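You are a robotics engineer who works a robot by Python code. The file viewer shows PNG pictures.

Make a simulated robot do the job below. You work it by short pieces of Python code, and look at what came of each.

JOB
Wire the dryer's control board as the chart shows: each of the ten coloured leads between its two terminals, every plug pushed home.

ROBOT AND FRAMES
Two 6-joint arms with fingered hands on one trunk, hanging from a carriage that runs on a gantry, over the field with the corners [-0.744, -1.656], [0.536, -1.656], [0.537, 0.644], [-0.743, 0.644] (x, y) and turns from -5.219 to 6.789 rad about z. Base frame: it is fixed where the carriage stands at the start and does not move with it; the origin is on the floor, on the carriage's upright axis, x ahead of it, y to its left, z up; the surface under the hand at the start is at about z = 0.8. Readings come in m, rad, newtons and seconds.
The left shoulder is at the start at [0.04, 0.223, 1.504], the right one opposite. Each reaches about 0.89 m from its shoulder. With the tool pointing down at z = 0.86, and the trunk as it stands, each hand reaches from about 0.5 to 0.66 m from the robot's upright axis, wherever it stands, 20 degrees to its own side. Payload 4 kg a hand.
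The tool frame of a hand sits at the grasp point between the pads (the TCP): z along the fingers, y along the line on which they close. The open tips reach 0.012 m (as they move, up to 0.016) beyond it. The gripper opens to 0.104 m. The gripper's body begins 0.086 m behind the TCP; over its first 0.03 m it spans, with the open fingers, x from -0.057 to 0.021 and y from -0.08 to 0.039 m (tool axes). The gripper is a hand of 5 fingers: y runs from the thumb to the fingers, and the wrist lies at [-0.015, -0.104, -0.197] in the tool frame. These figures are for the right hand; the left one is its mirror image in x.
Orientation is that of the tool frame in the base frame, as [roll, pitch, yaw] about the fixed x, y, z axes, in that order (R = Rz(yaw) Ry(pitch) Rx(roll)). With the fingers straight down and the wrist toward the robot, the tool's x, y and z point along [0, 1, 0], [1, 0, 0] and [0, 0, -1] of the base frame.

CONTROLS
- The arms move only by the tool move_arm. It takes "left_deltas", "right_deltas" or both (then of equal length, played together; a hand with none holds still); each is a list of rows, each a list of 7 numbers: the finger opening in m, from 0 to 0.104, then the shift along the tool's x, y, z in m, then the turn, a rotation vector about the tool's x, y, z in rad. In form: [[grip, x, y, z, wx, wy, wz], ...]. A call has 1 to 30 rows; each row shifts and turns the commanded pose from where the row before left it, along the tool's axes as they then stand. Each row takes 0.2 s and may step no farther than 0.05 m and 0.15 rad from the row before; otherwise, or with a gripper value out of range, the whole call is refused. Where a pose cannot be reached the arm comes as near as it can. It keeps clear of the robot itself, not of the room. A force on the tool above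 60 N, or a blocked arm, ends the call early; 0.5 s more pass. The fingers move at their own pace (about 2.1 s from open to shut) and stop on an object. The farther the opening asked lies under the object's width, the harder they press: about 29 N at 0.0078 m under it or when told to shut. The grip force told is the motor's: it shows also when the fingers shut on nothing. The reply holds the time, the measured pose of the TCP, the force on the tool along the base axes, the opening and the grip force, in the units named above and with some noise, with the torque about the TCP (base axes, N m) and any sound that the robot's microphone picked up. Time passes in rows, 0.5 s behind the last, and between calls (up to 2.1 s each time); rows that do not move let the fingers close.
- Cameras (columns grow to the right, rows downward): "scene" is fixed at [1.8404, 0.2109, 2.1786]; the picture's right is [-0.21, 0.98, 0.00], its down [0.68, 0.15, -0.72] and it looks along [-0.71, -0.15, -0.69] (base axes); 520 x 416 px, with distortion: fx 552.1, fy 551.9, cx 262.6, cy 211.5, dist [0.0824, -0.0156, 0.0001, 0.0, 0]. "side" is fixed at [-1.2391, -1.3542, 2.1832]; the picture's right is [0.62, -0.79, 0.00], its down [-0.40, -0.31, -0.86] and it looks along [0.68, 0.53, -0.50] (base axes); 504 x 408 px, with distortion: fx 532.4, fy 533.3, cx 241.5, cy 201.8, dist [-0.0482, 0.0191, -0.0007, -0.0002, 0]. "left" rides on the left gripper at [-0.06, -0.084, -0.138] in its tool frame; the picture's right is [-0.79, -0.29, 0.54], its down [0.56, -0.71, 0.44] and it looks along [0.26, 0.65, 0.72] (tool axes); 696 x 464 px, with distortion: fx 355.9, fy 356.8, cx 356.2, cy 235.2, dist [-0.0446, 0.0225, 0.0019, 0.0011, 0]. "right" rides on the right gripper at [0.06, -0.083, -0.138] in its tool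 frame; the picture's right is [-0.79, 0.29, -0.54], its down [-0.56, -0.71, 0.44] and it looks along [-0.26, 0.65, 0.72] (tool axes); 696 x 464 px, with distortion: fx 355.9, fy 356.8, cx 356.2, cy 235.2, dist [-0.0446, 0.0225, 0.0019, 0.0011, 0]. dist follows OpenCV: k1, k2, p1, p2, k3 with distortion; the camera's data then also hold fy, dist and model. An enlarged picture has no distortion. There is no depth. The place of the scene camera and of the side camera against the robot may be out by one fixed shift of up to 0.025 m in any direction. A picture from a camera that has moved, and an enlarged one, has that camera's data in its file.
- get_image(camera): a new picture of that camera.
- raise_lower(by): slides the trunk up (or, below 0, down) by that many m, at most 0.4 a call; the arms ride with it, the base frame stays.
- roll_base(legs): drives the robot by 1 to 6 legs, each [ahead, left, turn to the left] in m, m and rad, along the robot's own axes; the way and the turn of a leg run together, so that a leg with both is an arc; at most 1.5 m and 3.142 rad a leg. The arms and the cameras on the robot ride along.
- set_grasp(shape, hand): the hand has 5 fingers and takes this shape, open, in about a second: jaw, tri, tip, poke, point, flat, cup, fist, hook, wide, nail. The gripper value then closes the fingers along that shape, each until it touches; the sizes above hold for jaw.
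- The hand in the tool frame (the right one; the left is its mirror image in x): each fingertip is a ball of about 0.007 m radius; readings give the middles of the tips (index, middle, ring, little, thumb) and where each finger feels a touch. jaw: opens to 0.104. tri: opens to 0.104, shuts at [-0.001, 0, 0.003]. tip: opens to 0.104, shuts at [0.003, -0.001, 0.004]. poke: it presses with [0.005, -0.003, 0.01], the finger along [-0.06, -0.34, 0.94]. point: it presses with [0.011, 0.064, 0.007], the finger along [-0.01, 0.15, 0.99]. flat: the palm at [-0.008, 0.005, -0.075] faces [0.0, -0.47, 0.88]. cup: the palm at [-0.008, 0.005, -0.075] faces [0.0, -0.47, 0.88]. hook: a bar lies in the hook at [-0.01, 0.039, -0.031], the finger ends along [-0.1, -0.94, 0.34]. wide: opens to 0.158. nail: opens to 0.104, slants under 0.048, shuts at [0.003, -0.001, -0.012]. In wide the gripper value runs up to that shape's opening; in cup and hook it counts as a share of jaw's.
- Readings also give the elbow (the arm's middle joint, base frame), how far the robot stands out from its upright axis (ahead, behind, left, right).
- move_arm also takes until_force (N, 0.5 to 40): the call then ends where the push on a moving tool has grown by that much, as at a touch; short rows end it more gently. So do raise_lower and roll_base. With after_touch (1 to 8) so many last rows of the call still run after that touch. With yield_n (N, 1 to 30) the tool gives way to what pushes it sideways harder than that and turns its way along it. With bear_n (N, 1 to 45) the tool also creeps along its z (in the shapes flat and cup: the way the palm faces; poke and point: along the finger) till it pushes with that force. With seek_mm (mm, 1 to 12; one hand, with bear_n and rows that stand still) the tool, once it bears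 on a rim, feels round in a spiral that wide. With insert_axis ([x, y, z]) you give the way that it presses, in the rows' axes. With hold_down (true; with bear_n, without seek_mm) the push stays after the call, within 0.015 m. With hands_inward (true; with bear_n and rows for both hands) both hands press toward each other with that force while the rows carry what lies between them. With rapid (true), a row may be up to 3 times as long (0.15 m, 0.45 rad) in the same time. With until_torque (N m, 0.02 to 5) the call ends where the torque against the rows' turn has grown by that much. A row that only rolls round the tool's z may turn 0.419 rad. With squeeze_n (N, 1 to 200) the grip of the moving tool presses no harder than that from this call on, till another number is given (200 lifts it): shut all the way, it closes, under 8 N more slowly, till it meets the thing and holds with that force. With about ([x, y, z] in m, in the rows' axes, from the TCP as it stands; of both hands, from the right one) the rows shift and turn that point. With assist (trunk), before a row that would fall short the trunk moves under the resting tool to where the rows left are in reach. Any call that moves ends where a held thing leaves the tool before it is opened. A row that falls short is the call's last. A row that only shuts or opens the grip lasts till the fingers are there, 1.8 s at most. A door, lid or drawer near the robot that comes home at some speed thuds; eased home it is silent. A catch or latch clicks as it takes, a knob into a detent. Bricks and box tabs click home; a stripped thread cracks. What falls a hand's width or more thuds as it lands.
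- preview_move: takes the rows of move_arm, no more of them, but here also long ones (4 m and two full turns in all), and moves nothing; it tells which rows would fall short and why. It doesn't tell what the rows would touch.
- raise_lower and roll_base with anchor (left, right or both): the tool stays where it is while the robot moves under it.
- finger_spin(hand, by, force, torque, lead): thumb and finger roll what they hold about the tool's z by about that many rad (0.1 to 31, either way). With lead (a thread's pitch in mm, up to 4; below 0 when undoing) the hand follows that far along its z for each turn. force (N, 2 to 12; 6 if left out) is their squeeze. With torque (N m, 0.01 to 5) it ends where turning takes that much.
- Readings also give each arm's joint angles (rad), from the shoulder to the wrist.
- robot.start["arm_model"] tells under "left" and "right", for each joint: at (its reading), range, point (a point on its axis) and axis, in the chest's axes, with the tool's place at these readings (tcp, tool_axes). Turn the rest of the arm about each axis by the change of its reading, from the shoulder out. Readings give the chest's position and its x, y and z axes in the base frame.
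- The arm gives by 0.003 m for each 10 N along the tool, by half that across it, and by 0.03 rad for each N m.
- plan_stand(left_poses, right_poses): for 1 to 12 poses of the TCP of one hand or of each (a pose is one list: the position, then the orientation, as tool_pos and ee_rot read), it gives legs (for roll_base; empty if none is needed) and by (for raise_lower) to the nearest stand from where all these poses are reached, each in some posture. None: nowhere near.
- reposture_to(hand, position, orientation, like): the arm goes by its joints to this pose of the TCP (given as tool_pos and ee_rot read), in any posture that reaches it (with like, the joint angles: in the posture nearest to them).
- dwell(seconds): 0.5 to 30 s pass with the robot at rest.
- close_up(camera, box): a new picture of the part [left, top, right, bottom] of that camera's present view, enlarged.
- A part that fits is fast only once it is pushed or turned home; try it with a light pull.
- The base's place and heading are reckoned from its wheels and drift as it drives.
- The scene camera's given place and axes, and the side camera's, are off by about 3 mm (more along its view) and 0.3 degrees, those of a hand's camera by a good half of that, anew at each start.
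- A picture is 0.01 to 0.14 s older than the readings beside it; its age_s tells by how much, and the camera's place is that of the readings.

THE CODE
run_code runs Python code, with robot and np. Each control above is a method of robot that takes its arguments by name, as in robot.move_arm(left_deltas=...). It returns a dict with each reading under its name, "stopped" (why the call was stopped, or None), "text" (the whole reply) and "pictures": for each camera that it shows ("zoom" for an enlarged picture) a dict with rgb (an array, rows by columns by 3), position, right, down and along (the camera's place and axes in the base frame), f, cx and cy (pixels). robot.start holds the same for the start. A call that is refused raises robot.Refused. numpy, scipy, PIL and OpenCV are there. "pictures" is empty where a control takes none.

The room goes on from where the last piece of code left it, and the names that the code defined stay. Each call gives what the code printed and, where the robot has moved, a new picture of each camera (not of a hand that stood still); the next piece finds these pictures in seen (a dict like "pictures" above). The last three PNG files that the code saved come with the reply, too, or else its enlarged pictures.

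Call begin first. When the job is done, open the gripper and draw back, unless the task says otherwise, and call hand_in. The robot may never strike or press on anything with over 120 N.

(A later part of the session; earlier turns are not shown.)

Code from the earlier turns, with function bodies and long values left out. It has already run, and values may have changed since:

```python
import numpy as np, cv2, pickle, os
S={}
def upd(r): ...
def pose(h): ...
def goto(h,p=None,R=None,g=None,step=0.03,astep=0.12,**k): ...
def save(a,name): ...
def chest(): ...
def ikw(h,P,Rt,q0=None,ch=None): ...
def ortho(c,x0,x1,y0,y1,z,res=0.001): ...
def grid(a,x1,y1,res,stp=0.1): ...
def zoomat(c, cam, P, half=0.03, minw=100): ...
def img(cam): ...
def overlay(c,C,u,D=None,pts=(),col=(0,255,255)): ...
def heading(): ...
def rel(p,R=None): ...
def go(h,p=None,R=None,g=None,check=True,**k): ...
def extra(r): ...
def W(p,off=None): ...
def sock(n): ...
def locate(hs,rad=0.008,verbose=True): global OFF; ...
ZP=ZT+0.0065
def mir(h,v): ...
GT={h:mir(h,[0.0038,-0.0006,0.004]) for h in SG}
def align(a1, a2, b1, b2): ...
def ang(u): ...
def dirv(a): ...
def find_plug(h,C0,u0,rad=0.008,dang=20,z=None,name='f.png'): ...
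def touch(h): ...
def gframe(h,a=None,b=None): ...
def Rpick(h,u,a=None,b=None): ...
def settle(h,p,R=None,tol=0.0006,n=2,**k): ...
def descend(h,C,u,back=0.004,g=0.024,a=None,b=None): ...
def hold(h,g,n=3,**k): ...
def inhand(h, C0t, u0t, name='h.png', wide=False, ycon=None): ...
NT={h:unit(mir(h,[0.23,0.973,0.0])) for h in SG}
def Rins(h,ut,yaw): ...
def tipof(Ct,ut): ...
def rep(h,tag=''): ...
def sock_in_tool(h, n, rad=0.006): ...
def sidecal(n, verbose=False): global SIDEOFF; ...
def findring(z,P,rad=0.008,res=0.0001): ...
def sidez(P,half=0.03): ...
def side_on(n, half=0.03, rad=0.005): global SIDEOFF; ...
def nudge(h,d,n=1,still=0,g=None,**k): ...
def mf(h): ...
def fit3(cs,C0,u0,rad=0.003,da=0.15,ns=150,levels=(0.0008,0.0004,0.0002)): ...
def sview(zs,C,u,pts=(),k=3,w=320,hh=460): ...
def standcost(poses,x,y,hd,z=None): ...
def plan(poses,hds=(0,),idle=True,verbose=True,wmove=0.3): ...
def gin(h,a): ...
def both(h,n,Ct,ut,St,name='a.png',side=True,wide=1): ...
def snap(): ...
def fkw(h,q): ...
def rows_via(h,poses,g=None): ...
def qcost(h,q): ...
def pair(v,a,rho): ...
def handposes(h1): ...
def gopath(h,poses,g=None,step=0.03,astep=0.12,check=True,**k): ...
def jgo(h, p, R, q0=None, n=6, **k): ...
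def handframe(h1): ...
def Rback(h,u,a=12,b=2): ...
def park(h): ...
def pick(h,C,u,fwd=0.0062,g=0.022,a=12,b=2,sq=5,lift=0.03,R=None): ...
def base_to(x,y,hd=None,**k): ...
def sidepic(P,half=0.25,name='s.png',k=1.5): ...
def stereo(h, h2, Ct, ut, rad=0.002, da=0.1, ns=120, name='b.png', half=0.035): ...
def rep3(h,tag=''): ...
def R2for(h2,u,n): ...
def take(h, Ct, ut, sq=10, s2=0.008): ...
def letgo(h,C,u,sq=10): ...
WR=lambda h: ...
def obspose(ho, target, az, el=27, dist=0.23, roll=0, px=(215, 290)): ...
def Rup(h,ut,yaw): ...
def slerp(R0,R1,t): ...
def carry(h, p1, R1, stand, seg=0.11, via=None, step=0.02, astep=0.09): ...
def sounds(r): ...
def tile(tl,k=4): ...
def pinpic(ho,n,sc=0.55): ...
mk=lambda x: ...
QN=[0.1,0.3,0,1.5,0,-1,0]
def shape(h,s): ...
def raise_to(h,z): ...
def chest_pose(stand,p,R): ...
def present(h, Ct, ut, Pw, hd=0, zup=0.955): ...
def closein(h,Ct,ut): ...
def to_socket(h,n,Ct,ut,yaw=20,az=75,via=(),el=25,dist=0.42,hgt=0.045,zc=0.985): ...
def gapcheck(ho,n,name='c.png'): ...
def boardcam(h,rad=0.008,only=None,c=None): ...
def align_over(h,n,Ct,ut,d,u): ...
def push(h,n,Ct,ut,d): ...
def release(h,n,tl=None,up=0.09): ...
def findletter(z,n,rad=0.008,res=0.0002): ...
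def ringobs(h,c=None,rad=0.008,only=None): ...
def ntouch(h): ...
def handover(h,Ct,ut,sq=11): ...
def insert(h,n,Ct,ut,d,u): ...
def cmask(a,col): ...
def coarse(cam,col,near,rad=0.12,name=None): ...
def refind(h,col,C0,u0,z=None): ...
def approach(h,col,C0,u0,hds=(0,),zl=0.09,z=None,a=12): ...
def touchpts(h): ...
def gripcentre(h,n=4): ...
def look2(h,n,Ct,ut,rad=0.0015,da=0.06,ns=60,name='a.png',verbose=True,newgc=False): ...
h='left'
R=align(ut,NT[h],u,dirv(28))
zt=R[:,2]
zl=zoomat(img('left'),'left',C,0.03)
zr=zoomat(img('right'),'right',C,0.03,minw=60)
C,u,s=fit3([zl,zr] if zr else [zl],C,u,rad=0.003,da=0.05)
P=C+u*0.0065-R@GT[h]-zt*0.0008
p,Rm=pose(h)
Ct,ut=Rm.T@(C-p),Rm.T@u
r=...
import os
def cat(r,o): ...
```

View /workdir/runs/start0/C.txt

```text
     1	#### lib20
     2	
     3	def fkw(h,q):
     4	    c,C=chest(); p,R=fk(h,q); return c+C@p,C@R
     5	def rows_via(h,poses,g=None):
     6	    p,R=pose(h); rows=[]; g=GRIP[h] if g is None else g
     7	    for p1,R1 in poses:
     8	        rows+=mkrows(p,R,p1,R1,g,n=1); p,R=p1,R1
     9	    return rows
    10	
    11	#### lib21
    12	
    13	def qcost(h,q):
    14	    return (max(0,-0.02-q[1])*8)**2+(max(0,q[1]-0.9)*2)**2+(max(0,0.8-q[3])*4)**2+(max(0,q[3]-2.1)*4)**2+(max(0,q[5]+0.5)*4)**2+(max(0,-1.6-q[5])*4)**2+(max(0,abs(q[4])-1.7)*2)**2+(max(0,abs(q[6])-1.9)*2)**2+0.15*((q[1]-0.3)**2+(q[3]-1.55)**2+(q[5]+0.95)**2+0.2*q[4]**2+0.1*q[6]**2)+(max(0,-0.45-q[0])*3)**2
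    15	
    16	#### lib22
    17	
    18	OTH={'left':'right','right':'left'}
    19	MM=np.diag([1,-1,1.]); MT=np.diag([-1,1,1.])
    20	HV=np.array([46,49,-45.]); HRHO=82; HP=np.array([0.66,0.02,-0.40])
    21	G3={h:mir(h,[-0.0012,0.001,0.004]) for h in SG}       # plug axis in the three-finger grip
    22	U1={h:mir(h,-unit([0.972,-0.235,0])) for h in SG}     # pin direction in the picking hand
    23	def handposes(h1):
    24	    # plug place, picker's orientation and taker's orientation, in the base frame
    25	    R1=Rz(HV[0])@Rx(HV[1])@Ry(HV[2])@RD; uu=R1@U1['right']
    26	    R2=align([0,0,1],[0,1,0],uu,rv(uu*np.radians(HRHO))@(R1@NT['right'])); P=HP
    27	    if h1=='left': R1=MM@R1@MT; R2=MM@R2@MT; P=MM@P
    28	    c,C=chest(); return c+C@P,C@R1,C@R2
    29	def gopath(h,poses,g=None,step=0.03,astep=0.12,check=True,**k):
    30	    p,R=pose(h); rows=[]; g=GRIP[h] if g is None else g
    31	    for p1,R1 in poses:
    32	        rows+=mkrows(p,R,p1,R1,g,step,astep); p,R=np.array(p1),R1
    33	    if check:
    34	        pr=rows
    35	        if len(rows)>30:
    36	            p,R=pose(h); pr=[]
    37	            for p1,R1 in poses: pr+=mkrows(p,R,p1,R1,g,n=30//len(poses)); p,R=np.array(p1),R1
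    38	        t=robot.preview_move(**{h+'_deltas':pr})['text']
    39	        if not t.startswith('every row'): raise RuntimeError(t.split('\n')[0])
    40	    r=mv(h,rows,**k)
    41	    if r['stopped'] and 'until_force' not in k: raise RuntimeError('stopped: '+str(r['stopped']))
    42	    return r
    43	def jgo(h,p,R,q0=None,n=6,**k):
    44	    # to a pose along a straight way in joint space
    45	    qc=np.array(S[h+'_joint angles']); q,ok=ikw(h,p,R,[0.1,0.3,0,1.5,0,-1,0] if q0 is None else q0)
    46	    if not ok: q,ok=ikw(h,p,R,qc)
    47	    if not ok: raise RuntimeError('no ik')
    48	    ps=[fkw(h,qc+(q-qc)*t) for t in np.arange(1,n)/n]+[(np.array(p),R)]
    49	    zmin=min(x[0][2] for x in ps); lo=min(pose(h)[0][2],p[2])
    50	    if zmin<lo-0.02: ps=[(np.r_[a[:2],max(a[2],lo-0.01)],b) for a,b in ps]
    51	    return gopath(h,ps,**k)
    52	
    53	#### lib23
    54	
    55	HU=unit([0.60,-0.52,-0.61]); HN=unit([0.79,0.287,0.532]); HP=np.array([0.64,0.012,-0.40])
    56	def handframe(h1):
    57	    c,C=chest(); M=MM if h1=='left' else np.eye(3)
    58	    return c+C@M@HP,C@M@HU,C@M@HN
    59	def Rback(h,u,a=12,b=2):
    60	    ut,dt=gframe(h,a,b); return align(-ut,dt,u,[0,0,-1])
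    61	def park(h):
    62	    s=SG[h]; jgo(h,*rel([0.46,-s*0.33,-0.29],RT(s*20,s*25)))
    63	
    64	#### lib24
    65	
    66	def pick(h,C,u,fwd=0.0062,g=0.022,a=12,b=2,sq=5,lift=0.03,R=None):
    67	    if R is None: R=Rback(h,u,a,b)
    68	    P=C+u*fwd-R@GT[h]
    69	    go(h,P+[0,0,0.03],R,g=g); goto(h,P+[0,0,0.012],R); settle(h,P+[0,0,0.012],R,n=3)
    70	    r=goto(h,P+[0,0,-0.002],R,step=0.0012,until_force=2.0)
    71	    p,Rm=pose(h); print('down: off',((p-P)*1000).round(1),'touch',touch(h),'stop',bool(r['stopped']))
    72	    if (p-P)[2]>0.006: raise RuntimeError('stopped high')
    73	    nudge(h,[0,0,-0.0005])
    74	    r=hold(h,0.0,4,squeeze_n=sq); rep(h,'shut')
    75	    p,R=pose(h); Ct,ut=R.T@(C-p),R.T@u
    76	    r=nudge(h,[0,0,lift],n=int(lift/0.006)+1); rep(h,'lift')
    77	    if r['stopped']: raise RuntimeError(r['stopped'])
    78	    return Ct,ut
    79	
    80	#### lib25
    81	
    82	def base_to(x,y,hd=None,**k):
    83	    c,C=chest(); d=C.T@np.array([x-c[0],y-c[1],0]); legs=[]
    84	    if np.hypot(*d[:2])>0.004: legs.append([float(d[0]),float(d[1]),0.])
    85	    if hd is not None and abs(hd-heading())>0.7: legs.append([0.,0.,float(np.radians(hd-heading()))])
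    86	    if legs:
    87	        r=upd(robot.roll_base(legs=legs,**k))
    88	        c=chest()[0]
    89	        if r['stopped'] or np.hypot(c[0]-x,c[1]-y)>0.03:
    90	            extra(r); raise RuntimeError('base stopped short at %s: %s'%(c,r['stopped']))
    91	        return r
    92	def sidepic(P,half=0.25,name='s.png',k=1.5):
    93	    z=sidez(np.array(P,float),half); a=cv2.resize(z['rgb'],None,fx=k,fy=k,interpolation=cv2.INTER_CUBIC)
    94	    if name: save(a,name)
    95	    return z
    96	
    97	#### lib26
    98	
    99	def stereo(h,h2,Ct,ut,rad=0.002,da=0.1,ns=120,name='b.png',half=0.035):
   100	    # plug held by h, seen by both hand cameras; h's own camera is taken as rigid on its tool
   101	    p,R=pose(h); C,u=p+R@Ct,R@ut
   102	    z1=zoomat(img(h),h,C,half); Rc=R@MNT[h][1]; z1.update(position=p+R@MNT[h][0],right=Rc[:,0],down=Rc[:,1],along=Rc[:,2])
   103	    z2=zoomat(img(h2),h2,C,half); o2=np.array(z2['position']); R2=camR(z2)
   104	    u0=unit(u); a=unit(np.cross(u0,[0.3,0.5,0.81])); b=np.cross(u0,a)
   105	    e=unit(np.cross(C-z1['position'],C-o2))     # the one shift of camera 2 that the two views can tell
   106	    def mk(x):
   107	        z2['position']=o2+e*x[5]; return C+x[:3],unit(u0+a*x[3]+b*x[4]),DIM
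   108	    rs=np.random.RandomState(1); starts=[np.zeros(6)]+[np.r_[rs.uniform(-rad,rad,3),rs.uniform(-da,da,2),rs.uniform(-0.0015,0.0015)] for i in range(ns)]
   109	    x,s=fitplug([z1,z2],mk,np.zeros(6),[.001,.001,.001,.05,.05,.001],starts,levels=(0.0007,0.0004,0.0002),pen=lambda x:0.002*(x[5]/0.001)**2)
   110	    C,u,_=mk(x)
   111	    print('stereo Ct',(R.T@(C-p)*1000).round(1),'ut',(R.T@u).round(3),'cam2 shift %.1f score %.2f'%(x[5]*1000,s))
   112	    if name: save(np.hstack([overlay(z1,C,u)[30:430,120:580],overlay(z2,C,u)[30:430,120:580]]),name)
   113	    return R.T@(C-p),R.T@u,C-e*x[5],u
   114	
   115	#### lib27
   116	
   117	G3={h:mir(h,[-0.0005,-0.0012,0.004]) for h in SG}
   118	def rep3(h,tag=''):
   119	    print(tag,'t',S['time_s'],'w',S[h+'_gripper_width'],'gf',S[h+'_grasp_force'],'F',S[h+'_wrist_force'],'tips',(tips(h)[[0,1,4]].ravel()*1000).round(1),'touch',touch(h),(S['stopped'] or '')[:90])
   120	def R2for(h2,u,n):
   121	    return align([0,0,1],mir(h2,[-1,0,0]),u,n)
   122	def take(h,Ct,ut,sq=10,s2=0.008):
   123	    # the other hand stands about 25 mm behind the plug, open
   124	    h2=OTH[h]
   125	    Ct,ut,C,u=stereo(h,h2,Ct,ut,rad=0.003,da=0.15,ns=250,name='a.png')
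   126	    p,R=pose(h); T=tips(h); n=R@unit(T[0]-T[4]); ahead=(p+R@(T[0]+T[4])/2-C)@u
   127	    s2=float(np.clip(0.0135-ahead,0.0065,0.009)); print('pinch ahead %.1f, take behind %.1f'%(ahead*1000,s2*1000))
   128	    R2=R2for(h2,u,n); p2=C-u*s2-R2@G3[h2]
   129	    goto(h2,p2-u*0.008,R2,step=0.004); settle(h2,p2-u*0.008,R2,n=3)
   130	    r=goto(h2,p2,R2,step=0.002,until_force=1.5); e=R2.T@(pose(h2)[0]-p2); print('in',(e*1000).round(1),touch(h2))
   131	    if np.linalg.norm(e)>0.003: raise RuntimeError('taker is off')
   132	    r=hold(h2,0.0,4,squeeze_n=8); rep3(h2,'shut')
   133	    return Ct,ut,C,u
   134	def letgo(h,C,u,sq=10):
   135	    h2=OTH[h]
   136	    hold(h,0.028,4)
   137	    p,R=pose(h); goto(h,p+u*0.012-R[:,2]*0.01,step=0.005); p,R=pose(h); goto(h,p+u*0.02-R[:,2]*0.05,step=0.015)
   138	    r=hold(h2,0.0,4,squeeze_n=sq); rep3(h2,'held')
   139	    p,R=pose(h2)
   140	    C2t,u2t,_,_=stereo(h2,h,R.T@(C-p),R.T@u,rad=0.003,da=0.2,ns=250,name='b.png')
   141	    return C2t,u2t
   142	
   143	#### lib28
   144	
   145	WR=lambda h:mir(h,[-0.015,-0.104,-0.197])
   146	def obspose(ho,target,az,el=27,dist=0.23,roll=0,px=(215,290)):
   147	    # pose of hand ho whose camera sees target from azimuth az (direction of view), in the free part of its picture
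   148	    d=np.array([np.cos(np.radians(el))*np.cos(np.radians(az)),np.cos(np.radians(el))*np.sin(np.radians(az)),-np.sin(np.radians(el))])
   149	    x=(px[0]-356)/356*SG[ho]; y=(px[1]-235)/357
   150	    dt=MNT[ho][1]@unit([x,y,1]); up=rv(d*np.radians(roll*SG[ho]))@np.array([0,0,1.])
   151	    R=align(dt,-MNT[ho][1][:,1],d,up)
   152	    return target-d*dist-R@MNT[ho][0],R
   153	def Rup(h,ut,yaw): return align(ut,[0,1,0],[0,0,-1],dirv(yaw))
   154	
   155	#### lib29
   156	
   157	def slerp(R0,R1,t): return R0@rv(Rot.from_matrix(R0.T@R1).as_rotvec()*t)
   158	def carry(h,p1,R1,stand,seg=0.11,via=None,step=0.02,astep=0.09):
   159	    # base and arm by turns, so that the tool keeps near the line in the room
   160	    c0,C0=chest(); h0=heading(); p0,R0=pose(h); x,y,hd=stand
   161	    n=max(1,int(np.ceil(max(np.hypot(x-c0[0],y-c0[1])/seg,abs(hd-h0)/12))))
	< truncated lines 162-175 >
   176	    def f(x):
   177	        out=[]
   178	        for m,z,Q,s in ob:
   179	            d=unit(Q-o); e=X(x,m); out+=list((e-d*(e@d))/0.00008)
   180	        return np.r_[out,x[:2]/0.0015,x[2]/0.0007,x[3:]/0.002]
   181	    x=least_squares(f,np.zeros(6),x_scale=0.001,loss='soft_l1').x
   182	    def mend(z):
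   183	        z=dict(z); Rc=rv(x[3:])@camR(z); z.update(position=np.array(z['position'])-x[:3],right=Rc[:,0],down=Rc[:,1],along=Rc[:,2]); return z
   184	    return mend,len(ob)
   185	def look2(h,n,Ct,ut,rad=0.0015,da=0.06,ns=60,name='a.png',verbose=True):
   186	    # plug in hand h against socket n, by both hand cameras mended against the board
   187	    ho=OTH[h]; p,R=pose(h); C,u=p+R@Ct,R@ut
   188	    m1,n1=boardcam(h); m2,n2=boardcam(ho)
   189	    z1=m1(zoomat(img(h),h,C+[0,0,-0.005],0.03)); z2=m2(zoomat(img(ho),ho,C+[0,0,-0.008],0.03,minw=80))
   190	    Rt=camR(z1)@MNT[h][1].T; pt=z1['position']-Rt@MNT[h][0]
   191	    C,u,s=fit3([z1,z2],pt+Rt@Ct,Rt@ut,rad=rad,da=da,ns=ns,levels=(0.0006,0.0003,0.0002))
   192	    d=sock(n)-tipof(C,u)
   193	    if verbose: print('look rings',n1,n2,'axis',u.round(3),'tip->socket',(d*1000).round(2),'Ct',(Rt.T@(C-pt)*1000).round(1),'score %.2f'%s)
   194	    if name: save(np.hstack([overlay(z,C,u,pts=[sock(n)])[:,120:580] for z in (z1,z2)]),name)
   195	    return Rt.T@(C-pt),Rt.T@u,d,u
   196	
   197	#### lib30
   198	
   199	def sounds(r):
   200	    return [l for l in r['text'].split('\n') if any(w in l for w in ('sound','click','thud','heard','crack'))]
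   201	def tile(tl,k=4):
   202	    tl=list(tl)
   203	    while len(tl)%k: tl.append(tl[0]*0)
   204	    return np.vstack([np.hstack(tl[i:i+k]) for i in range(0,len(tl),k)])
   205	def pinpic(ho,n,sc=0.55):
   206	    z=zoomat(img(ho),ho,sock(n)+[0,0,0.016],0.024,minw=70); return cv2.resize(z['rgb'][:,150:550],None,fx=sc,fy=sc,interpolation=cv2.INTER_AREA)
   207	
   208	#### lib31
   209	
   210	G3={h:mir(h,[-0.001,-0.0012,0.004]) for h in SG}
   211	QN=[0.1,0.3,0,1.5,0,-1,0]
   212	def shape(h,s):
   213	    if S[h+'_shape']!=s:
   214	        upd(robot.set_grasp(shape=s,hand=h)); GRIP[h]=0.1
   215	def raise_to(h,z):
   216	    p,R=pose(h)
   217	    if p[2]<z-0.003: go(h,[p[0],p[1],z],R)
   218	def chest_pose(stand,p,R):
   219	    c=np.array([stand[0],stand[1],chest()[0][2]]); C=Rz(stand[2]); return C.T@(np.array(p)-c),C.T@R
   220	def approach(h,C0,u0,hds=(0,),zl=0.09,rad=0.012,dang=25,z=None,a=12):
   221	    # park the other hand, drive to the pick stand, look at the plug from above
   222	    h2=OTH[h]; C0=np.array([C0[0],C0[1],ZP if z is None else z]); R=Rback(h,u0,a)
   223	    stand=plan([(h,C0+[0,0,0.004],R),(h,C0+[0,0,0.14],R)],hds=hds,wmove=0.05,verbose=False); print('stand',np.round(stand,2))
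   224	    for k in (h2,h): raise_to(k,0.99)
   225	    park(h2)
   226	    pl=C0+u0*0.035+[0,0,zl]
   227	    pc,Rc=chest_pose(stand,np.r_[pl[:2],1.0],R); jgo(h,*rel(pc,Rc))
   228	    shape(h,'tip'); shape(h2,'tri'); hold(h2,0.03,1); hold(h,0.022,1)
   229	    base_to(*stand)
   230	    go(h,pl,R); hold(h,0.022,3)
   231	    return find_plug(h,C0,u0,rad=rad,dang=dang,z=z)
   232	def present(h,Ct,ut,Pw,hd=0,zup=0.955):
   233	    # carry the plug to the place Pw and bring the other hand up behind it
   234	    h2=OTH[h]; M=MM if h=='left' else np.eye(3); Cw=Rz(hd)
   235	    c=np.array([Pw[0],Pw[1],0])-Cw@M@HP; stand=(c[0],c[1],hd)
   236	    P=np.array([Pw[0],Pw[1],chest()[0][2]+HP[2]]); uh,nh=Cw@M@HU,Cw@M@HN
   237	    p,R=pose(h)
   238	    if p[2]<0.93: go(h,[p[0]+np.clip(P[0]-p[0],-0.03,0.03),p[1]+np.clip(P[1]-p[1],-0.05,0.05),0.93],step=0.015)
   239	    R1=align(ut,NT[h],uh,nh); carry(h,P-R1@Ct,R1,stand,step=0.018,astep=0.08); rep(h,'presented')
   240	    p,R=pose(h); C,u=p+R@Ct,R@ut; T=tips(h); n=R@unit(T[0]-T[4])
   241	    R2=R2for(h2,u,n); p2=C-u*0.008-R2@G3[h2]
   242	    side=R2@mir(h2,[-1,0,0])
   243	    jgo(h2,p2-u*0.085+side*0.02,R2,g=0.03)
   244	    Ct,ut,C,u=stereo(h,h2,Ct,ut,rad=0.003,da=0.3,ns=400,name='a.png')
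   245	    return Ct,ut
   246	def closein(h,Ct,ut):
   247	    h2=OTH[h]; p,R=pose(h); C,u=p+R@Ct,R@ut; T=tips(h); n=R@unit(T[0]-T[4])
   248	    R2=R2for(h2,u,n); p2=C-u*0.008-R2@G3[h2]
   249	    go(h2,p2-u*0.027,R2,g=0.027,step=0.008,astep=0.06)
   250	
   251	#### lib32
   252	
   253	def to_socket(h,n,Ct,ut,yaw=20,az=75,via=(),el=25,dist=0.42,hgt=0.045,zc=0.985):
   254	    ho=OTH[h]; T=sock(n); s=SG[ho]
   255	    po,Ro=obspose(ho,T+[0,0,0.01],az*s,el,dist,roll=10); Ri=Rup(h,ut,-s*yaw)
   256	    pi=T+[0,0,hgt]-Ri@tipof(Ct,ut)
   257	    stand=plan([(h,pi,Ri),(ho,po,Ro)],wmove=0,verbose=False)
   258	    pc,Rc=chest_pose(stand,po+[0,0,0.07],Ro)
   259	    jgo(ho,*rel(pc,Rc),q0=S[ho+'_joint angles'],g=0.02)
   260	    for v in via:
   261	        pv=np.array([v[0],v[1],v[2] if len(v)>2 else zc])
   262	        carry(h,pv,Ri,(stand[0]+pv[0]-pi[0],stand[1]+pv[1]-pi[1],stand[2]))
   263	    carry(h,np.r_[pi[:2],max(zc,pi[2]+0.02)],Ri,stand)
   264	    go(ho,po,Ro); go(h,pi,Ri,step=0.01); rep3(h)
   265	    locate([ho])
   266	    return look2(h,n,Ct,ut,rad=0.003,da=0.12,ns=200,newgc=True)
   267	def gapcheck(ho,n,name='c.png'):
   268	    m2,n2=boardcam(ho); z=m2(zoomat(img(ho),ho,sock(n)+[0,0,0.013],0.022,minw=70))
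   269	    v=unit(np.cross(z['along'] if False else sock(n)-z['position'],[0,0,1]))
   270	    def mk(x):
   271	        u=unit(np.array([0,0,-1.])+v*x[1]); return sock(n)+v*x[2]-u*(0.013+x[0]),u,DIM
   272	    x,s=fitplug([z],mk,[0.,0,0],[0.001,0.03,0.0003],starts=[[k,t,0] for k in np.arange(0,0.007,0.001) for t in (-0.06,0,0.06)],levels=(0.0005,0.0002))
   273	    print('gap %.1f mm, lean %.1f deg, score %.2f, rings %d'%(x[0]*1000,np.degrees(x[1]),s,n2))
   274	    a=overlay(z,*mk(x)[:2])[:,150:550]
   275	    if name: save(a,name)
   276	    return a
   277	
   278	#### lib33
   279	
   280	def boardcam(h,rad=0.008,only=None,c=None):
   281	    ob=ringobs(h,rad=rad,only=only,c=c)
   282	    if not ob: return (lambda z:z),0
   283	    o=np.array(ob[0][1]['position'])
   284	    def X(x,m): return rv(x[3:]).T@(sock(m)+x[:3]-o)
   285	    def f(x):
   286	        out=[]
   287	        for m,z,Q,s in ob:
   288	            d=unit(Q-o); e=X(x,m); out+=list((e-d*(e@d))/0.00008)
   289	        return np.r_[out,x[:2]/0.0015,x[2]/0.001,x[3:]/0.002]
   290	    x=least_squares(f,np.zeros(6),x_scale=0.001,loss='soft_l1').x
   291	    def mend(z):
   292	        z=dict(z); Rc=rv(x[3:])@camR(z); z.update(position=np.array(z['position'])-x[:3],right=Rc[:,0],down=Rc[:,1],along=Rc[:,2]); return z
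   293	    return mend,len(ob)
   294	def align_over(h,n,Ct,ut,d,u):
   295	    OFF[2]=0
   296	    for k in range(2):
   297	        p,R=pose(h); Q=rv(np.cross(u,[0,0,-1.])) if np.hypot(*u[:2])>0.02 else np.eye(3)
   298	        tp=p+R@tipof(Ct,ut); R1=Q@R; hz=0.02 if (k==0 and d[2]<-0.03) else 0.007
   299	        goto(h,tp+d+[0,0,hz]-R1@tipof(Ct,ut),R1,step=0.008,astep=0.05)
   300	        Ct,ut,d,u=look2(h,n,Ct,ut)
   301	        if hz<0.01: break
   302	    for i in range(4):
   303	        if np.hypot(*d[:2])<0.0006: break
   304	        nudge(h,[d[0]*0.8,d[1]*0.8,min(0,d[2]+0.0035)*0.6],still=1)
   305	        Ct,ut,d,u=look2(h,n,Ct,ut)
   306	    return Ct,ut,d,u
   307	def push(h,n,Ct,ut,d):
   308	    ho=OTH[h]; tl=[]; snap=False; log=[]
   309	    nudge(h,[d[0]*0.5,d[1]*0.5,d[2]-0.001],n=3,still=2); F=mf(h); checks=[3.0,7.5]
   310	    for i in range(26):
   311	        r=nudge(h,[0,0,-0.001],still=3); F=mf(h); log.append('%.1f'%F[2]); snap=snap or any('snap' in s for s in sounds(r))
   312	        if r['stopped']: print(log); raise RuntimeError(r['stopped'])
   313	        if snap: log.append('SNAP'); break
   314	        if checks and F[2]>checks[0]:
   315	            checks.pop(0); Ct,ut,d,u=look2(h,n,Ct,ut,rad=0.002,da=0.08,ns=80); print('   F',F); tl.append(pinpic(ho,n))
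   316	            if d[2]<0.0012 or np.hypot(*d[:2])>0.002: print(log); save(tile(tl),'b.png'); raise RuntimeError('pin not in the hole')
   317	            if np.hypot(*u[:2])>0.25: print(log); save(tile(tl),'b.png'); raise RuntimeError('plug leans')
   318	            if np.hypot(*u[:2])>0.03: r=nudge(h,np.r_[np.clip(u[:2]*0.024,-0.002,0.002),0],still=1); snap=snap or any('snap' in s for s in sounds(r))
   319	        if F[2]>17 or np.hypot(*F[:2])>4.5: break
   320	    print('Fz',' '.join(log),'F',F); tl.append(pinpic(ho,n))
   321	    if not snap: save(tile(tl),'b.png'); raise RuntimeError('no snap')
   322	    for i in range(3):
   323	        r=nudge(h,[0,0,-0.001],still=3)
   324	        if mf(h)[2]>12: break
   325	    print('seated at',mf(h)); return Ct,ut,tl
   326	def release(h,n,tl=None,up=0.09):
   327	    ho=OTH[h]; tl=list(tl or [])
   328	    nudge(h,[0,0,min(0.007,max(0,mf(h)[2]-1)*0.0006)],n=3,still=3); print('eased',mf(h))
   329	    hold(h,0.024,4); USED.add(n)
   330	    r=nudge(h,[0,0,0.03],n=8,until_force=3)
   331	    if r['stopped']: raise RuntimeError('caught on the way up')
   332	    r=nudge(h,[0,0,up-0.03],n=10,until_force=3)
   333	    if r['stopped']: raise RuntimeError('caught on the way up')
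   334	    a=gapcheck(ho,n,None); tl.append(cv2.resize(a,None,fx=0.55,fy=0.55,interpolation=cv2.INTER_AREA)); save(tile(tl),'b.png')
   335	
   336	
```

```python
h='left'
Ct,ut=present('left',Ct,ut,(0.42,-0.12))
```

```text
presented t 902.7 w 0.007 gf 5.2 F [0.0, -0.4, -0.4] tips [ -6.2  10.8   4.4   0.  -11.6   3.3] touch [[-0.0045, 0.0056, 0.0048], -, -, -, [-0.0015, -0.0046, 0.005]] 
stereo Ct [-6.2  0.1  9.4] ut [ 0.917  0.253 -0.309] cam2 shift -0.1 score 0.37
at 907 s; pictures: scene, right, left, side, a.png
```

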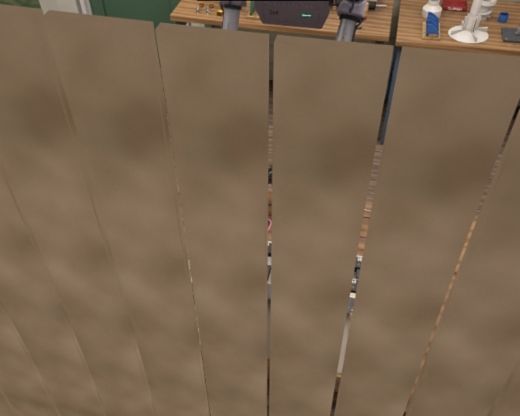

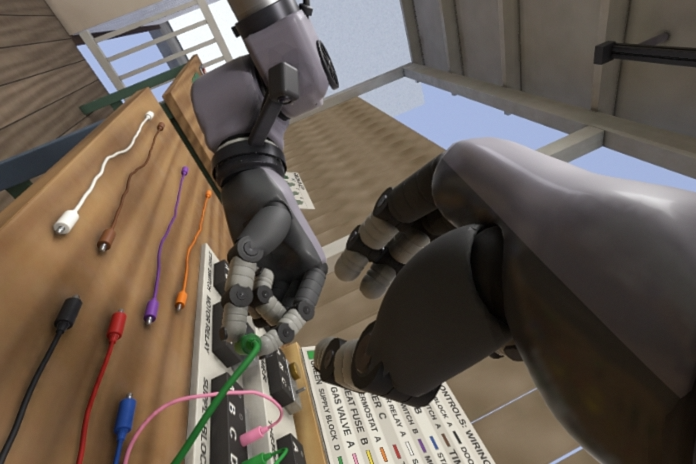

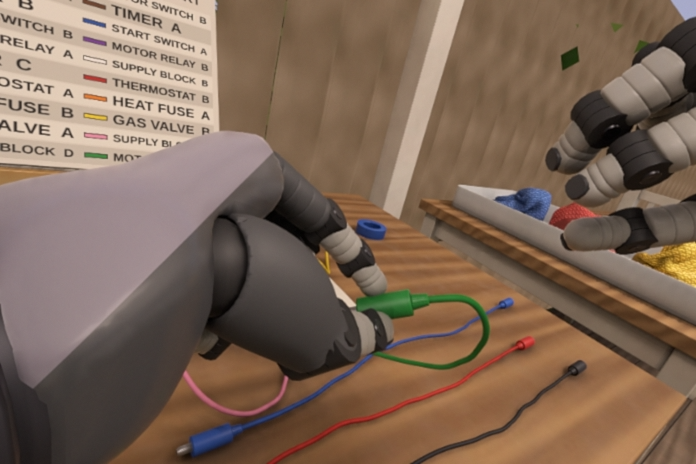

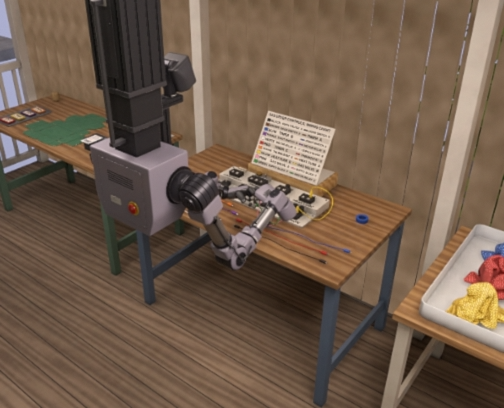

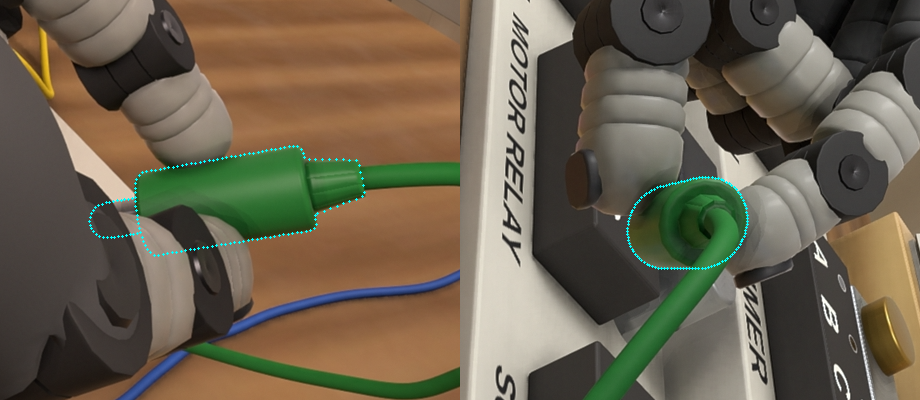

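```python
Ct,ut=handover('left',Ct,ut); h='right'
```

```text
stereo Ct [-5.9  0.3 10. ] ut [ 0.904  0.263 -0.336] cam2 shift 0.9 score 0.34
pinch ahead 4.0, take behind 9.0
in [ 0.2 -1.8  1. ] None
shut t 916.3 w 0.0042 gf 8.1 F [-3.7, 0.0, 3.4] tips [  5.9  10.1   3.9  -9.7   8.1   5.8  -0.6 -11.6   3.1] touch [[0.0042, 0.006, 0.0022], [-0.0102, 0.0052, 0.0123], -, -, [-0.002, -0.0065, 0.0042]] 
held t 922.3 w 0.002 gf 7.2 F [-0.3, 0.2, 0.3] tips [  5.9   9.6   4.1  -9.1   2.6   5.3  -0.1 -12.    3.1] touch [[0.0035, 0.0052, 0.003], [-0.0051, 0.001, 0.0055], -, -, [0.0007, -0.0068, 0.0043]] 
stereo Ct [-0.2 -1.  13.3] ut [-0.042 -0.128  0.991] cam2 shift 0.5 score 0.32
at 922 s; pictures: scene, right, left, side, a.png, b.png
```

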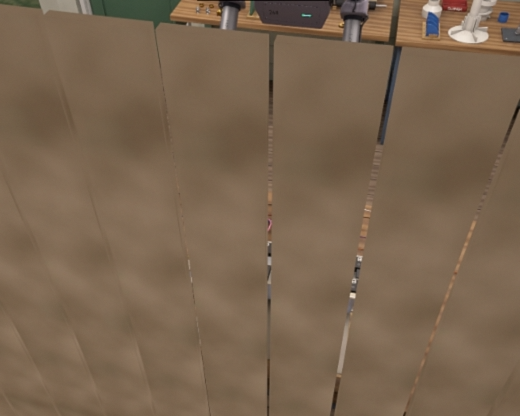

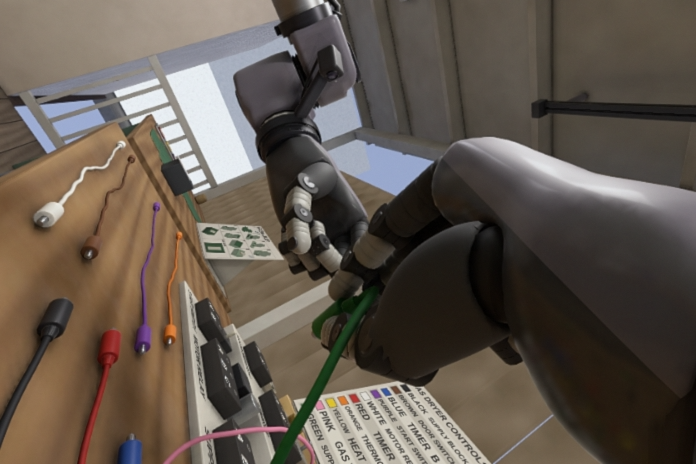

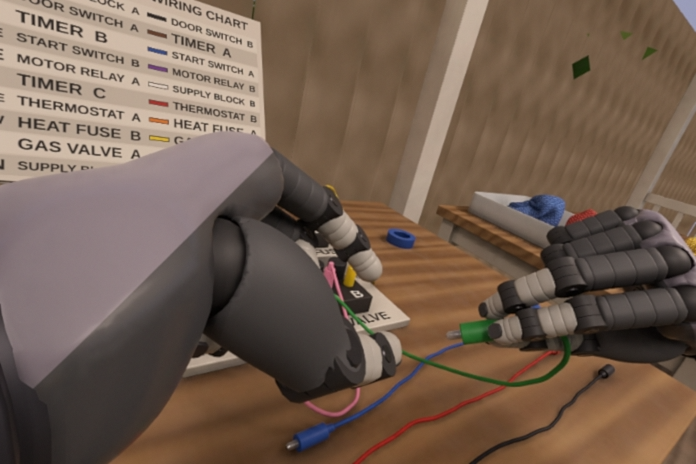

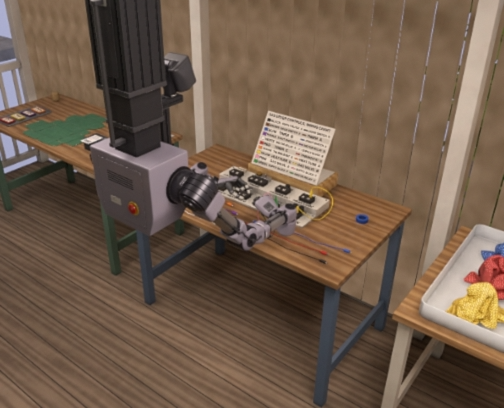

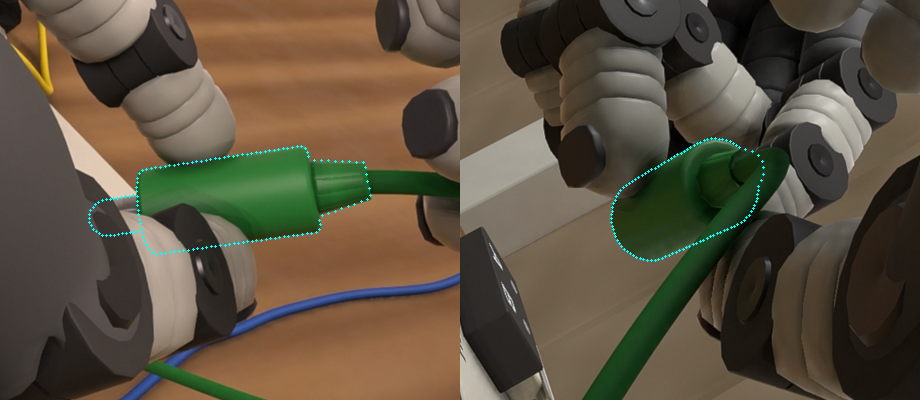

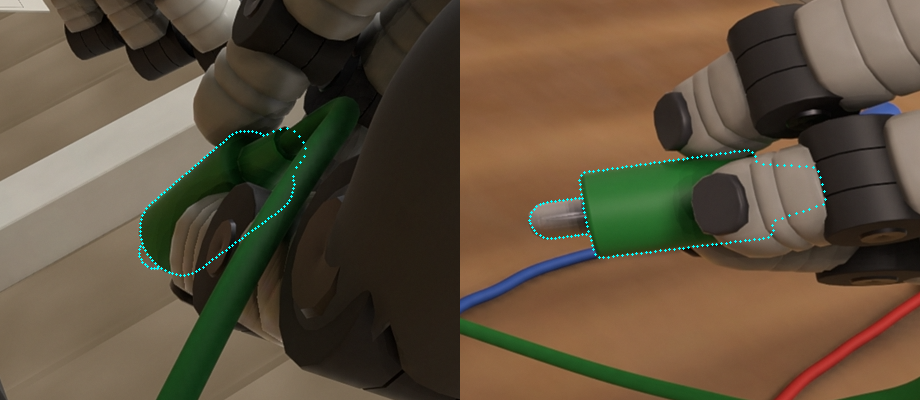

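```python
Ct,ut,d,u=to_socket('right','RelayC',Ct,ut,via=[(0.52,0.06)])
```

```text
t 944.1 w 0.0022 gf 7.8 F [0.0, 0.2, -1.5] tips [  5.9   9.6   4.1 -10.1   3.    4.   -0.1 -12.    3.1] touch [[0.0046, 0.0046, 0.0039], [-0.0041, 0.0007, 0.0041], -, -, [0.0017, -0.0071, 0.0042]] 
locate 17 OFF mm/mrad [-0.2355  1.4797 -0.0701 -0.3728] rms 0.1
grip centre [ 0.9 -0.7  3.6]
look 16 17 axis [0.003 0.007] tip->socket [  1.    0.6 -46.7] Ct [ 0.2 -1.  13.2] score 0.35 pen 0.005
at 946 s; pictures: scene, right, left, side, a.png
```

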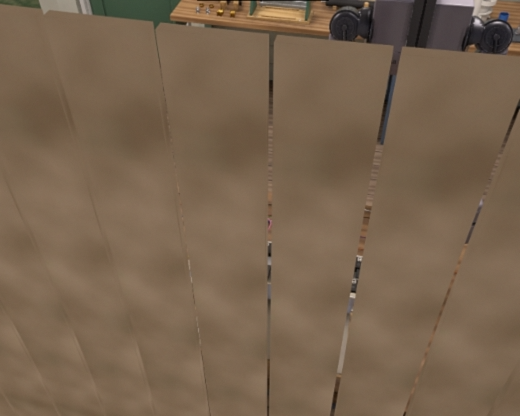

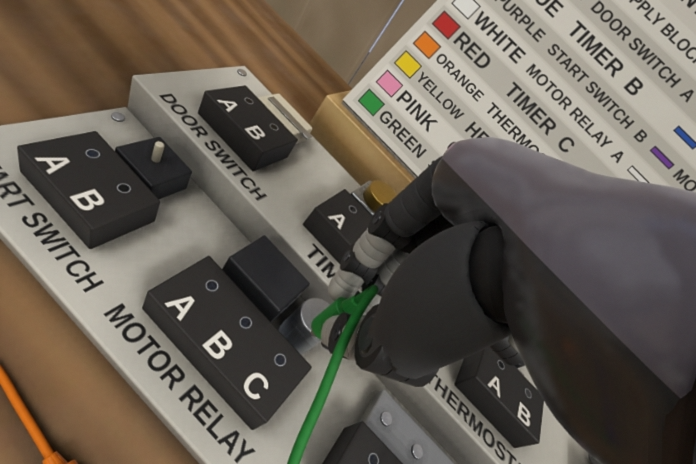

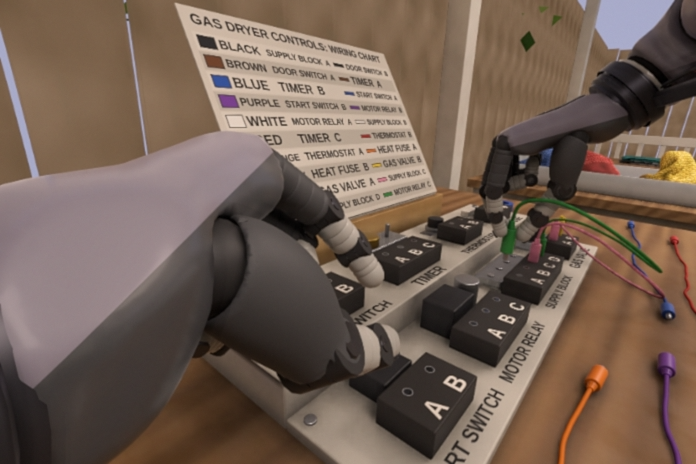

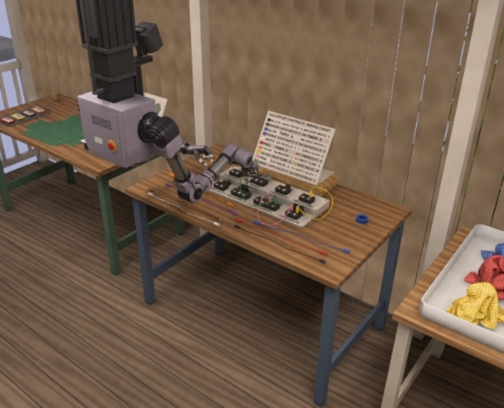

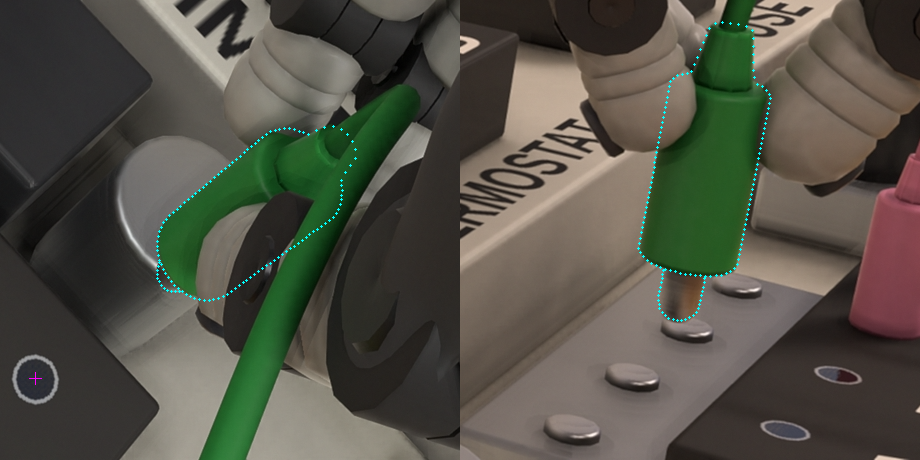

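```python
insert('right','RelayC',Ct,ut,d,u)
```

```text
look 13 17 axis [0.002 0.012] tip->socket [  0.    0.2 -20.2] Ct [ 0.3 -1.  13.3] score 0.36 pen 0.005
look 16 17 axis [0.006 0.01 ] tip->socket [-0.4  0.5 -6.6] Ct [ 0.3 -0.9 13.3] score 0.37 pen 0.006
look 16 17 axis [0.007 0.01 ] tip->socket [-0.3 -0.5 -5.6] Ct [ 0.3 -1.  13.2] score 0.37 pen 0.004
look 15 16 axis [-0.059 -0.022] tip->socket [ 0.2 -0.2  2.1] Ct [ 0.5 -0.2 12.7] score 0.39 pen 0.029
   F [-0.95 -0.22  3.02]
look 15 16 axis [-0.072  0.007] tip->socket [ 0.3 -0.   4.3] Ct [ 0.9  0.1 12. ] score 0.36 pen 0.034
   F [-0.84 -0.03  8.59]
Fz 1.8 3.0 3.9 4.8 5.7 6.9 7.3 8.6 9.8 10.1 10.6 10.8 9.2 SNAP F [-0.08  0.25  9.19]
seated at [-1.24 -1.2  11.79]
eased [ 1.16 -1.86  2.42]
gap -0.3 mm, lean 0.7 deg, score 0.41, rings 16
at 975 s; pictures: scene, right, side, a.png, b.png
```

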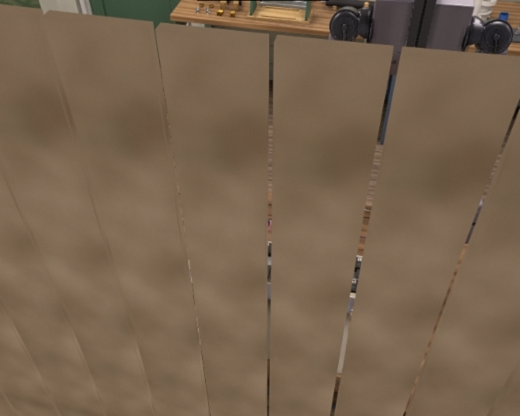

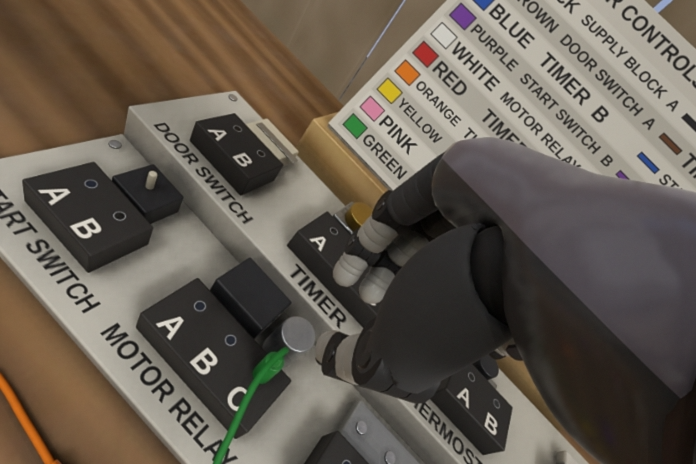

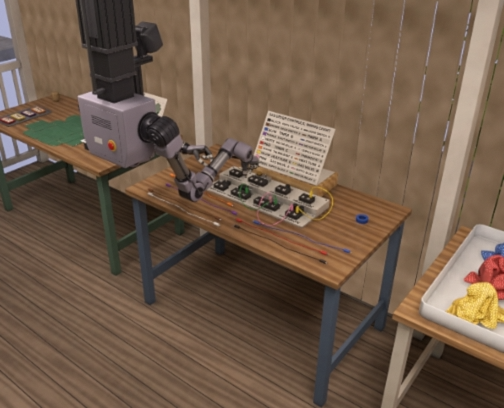

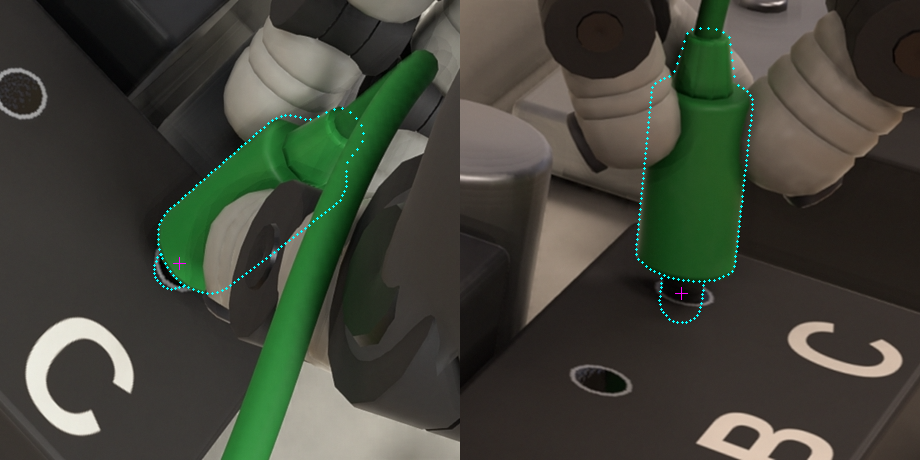

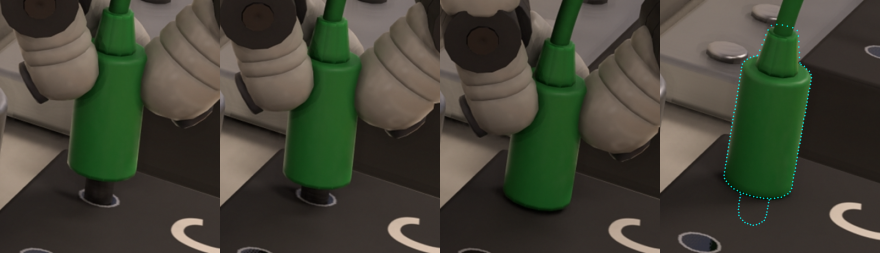

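```python
for k in ('right','left'): raise_to(k,1.03)
print(chest()[0], pose('left')[0], pose('right')[0])
park('left'); park('right')
cl=img('left'); cr=img('right')
a=ortho(cl,0.3,0.85,-0.35,0.65,ZP,0.001); b=ortho(cr,0.3,0.85,-0.35,0.65,ZP,0.001)
save(np.vstack([grid(a,0.85,0.65,0.001),grid(b,0.85,0.65,0.001)]),'a.png')
```

```text
[0.0573 0.3307 1.3546] [0.6368 0.3595 1.0322] [0.6452 0.1085 1.0288]
at 983 s; pictures: scene, right, left, side, a.png
```

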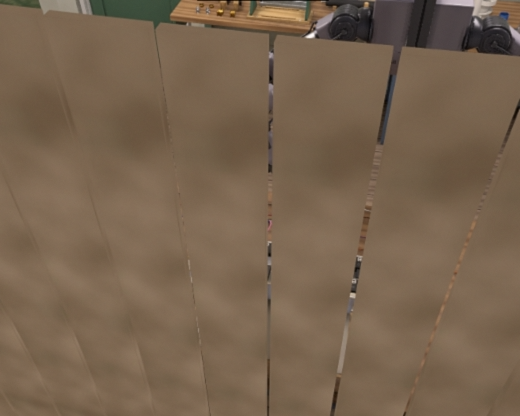

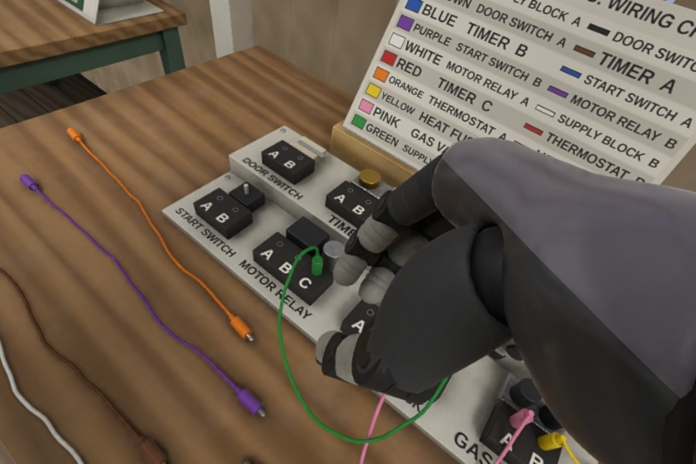

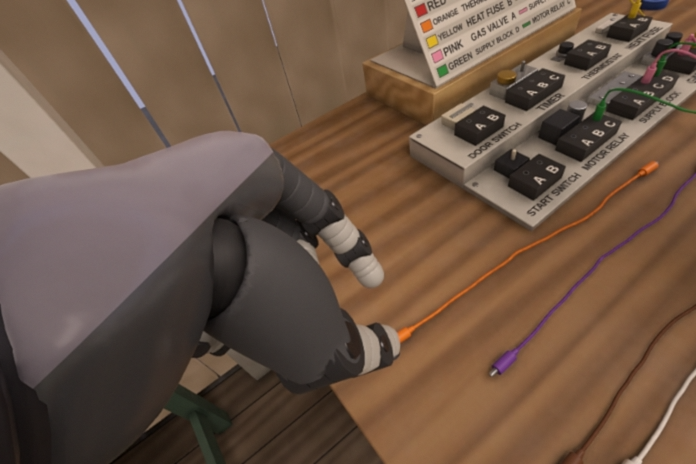

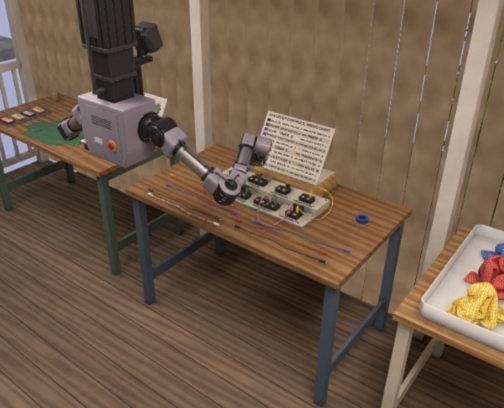

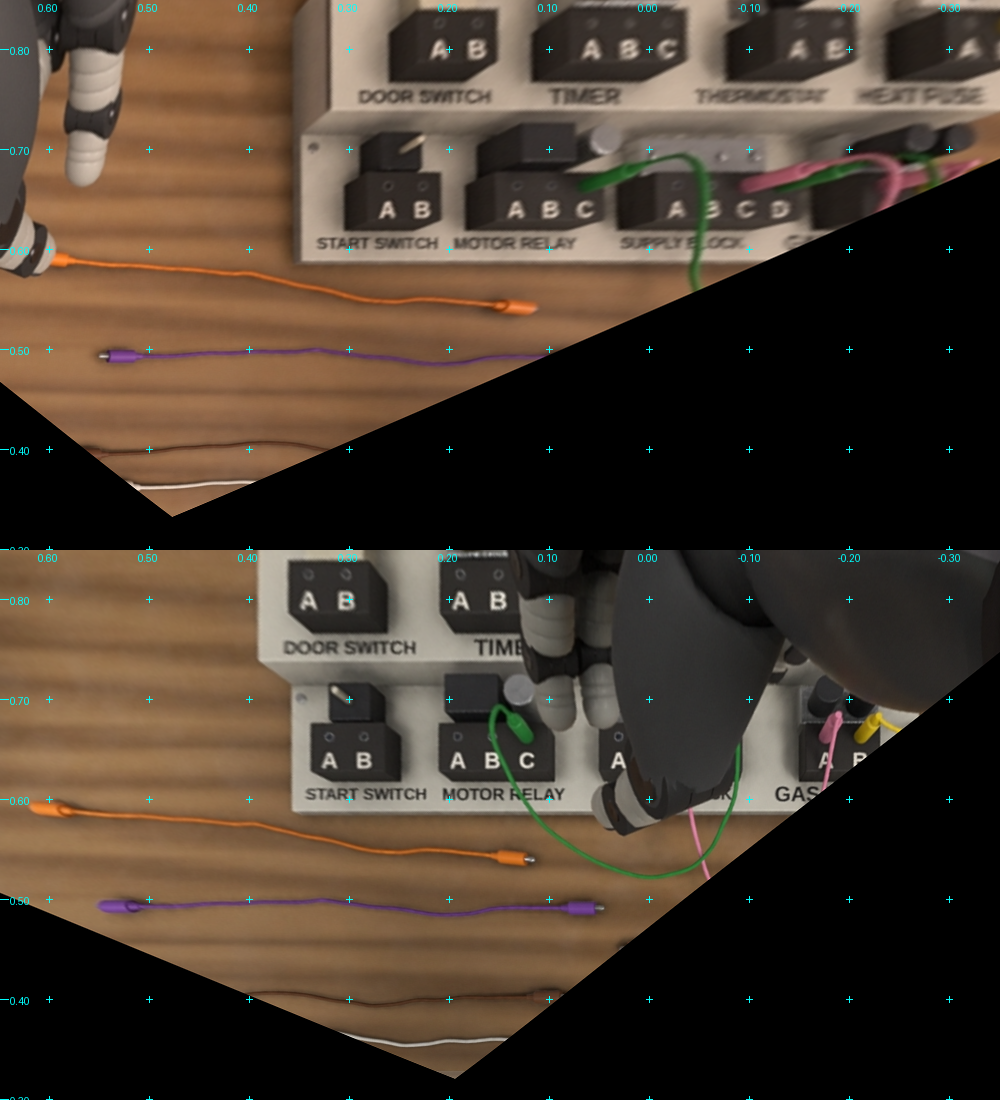

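```python
h='right'
C,u,s=approach(h,'orange',(0.543,0.133),dirv(-92))
```

```text
stand [-0.02  0.5   0.  ]
no orange plug seen
plug [0.5412 0.1365 0.806 ] ang -96.1 score 0.52
at 997 s; pictures: scene, right, left, side, f.png
```

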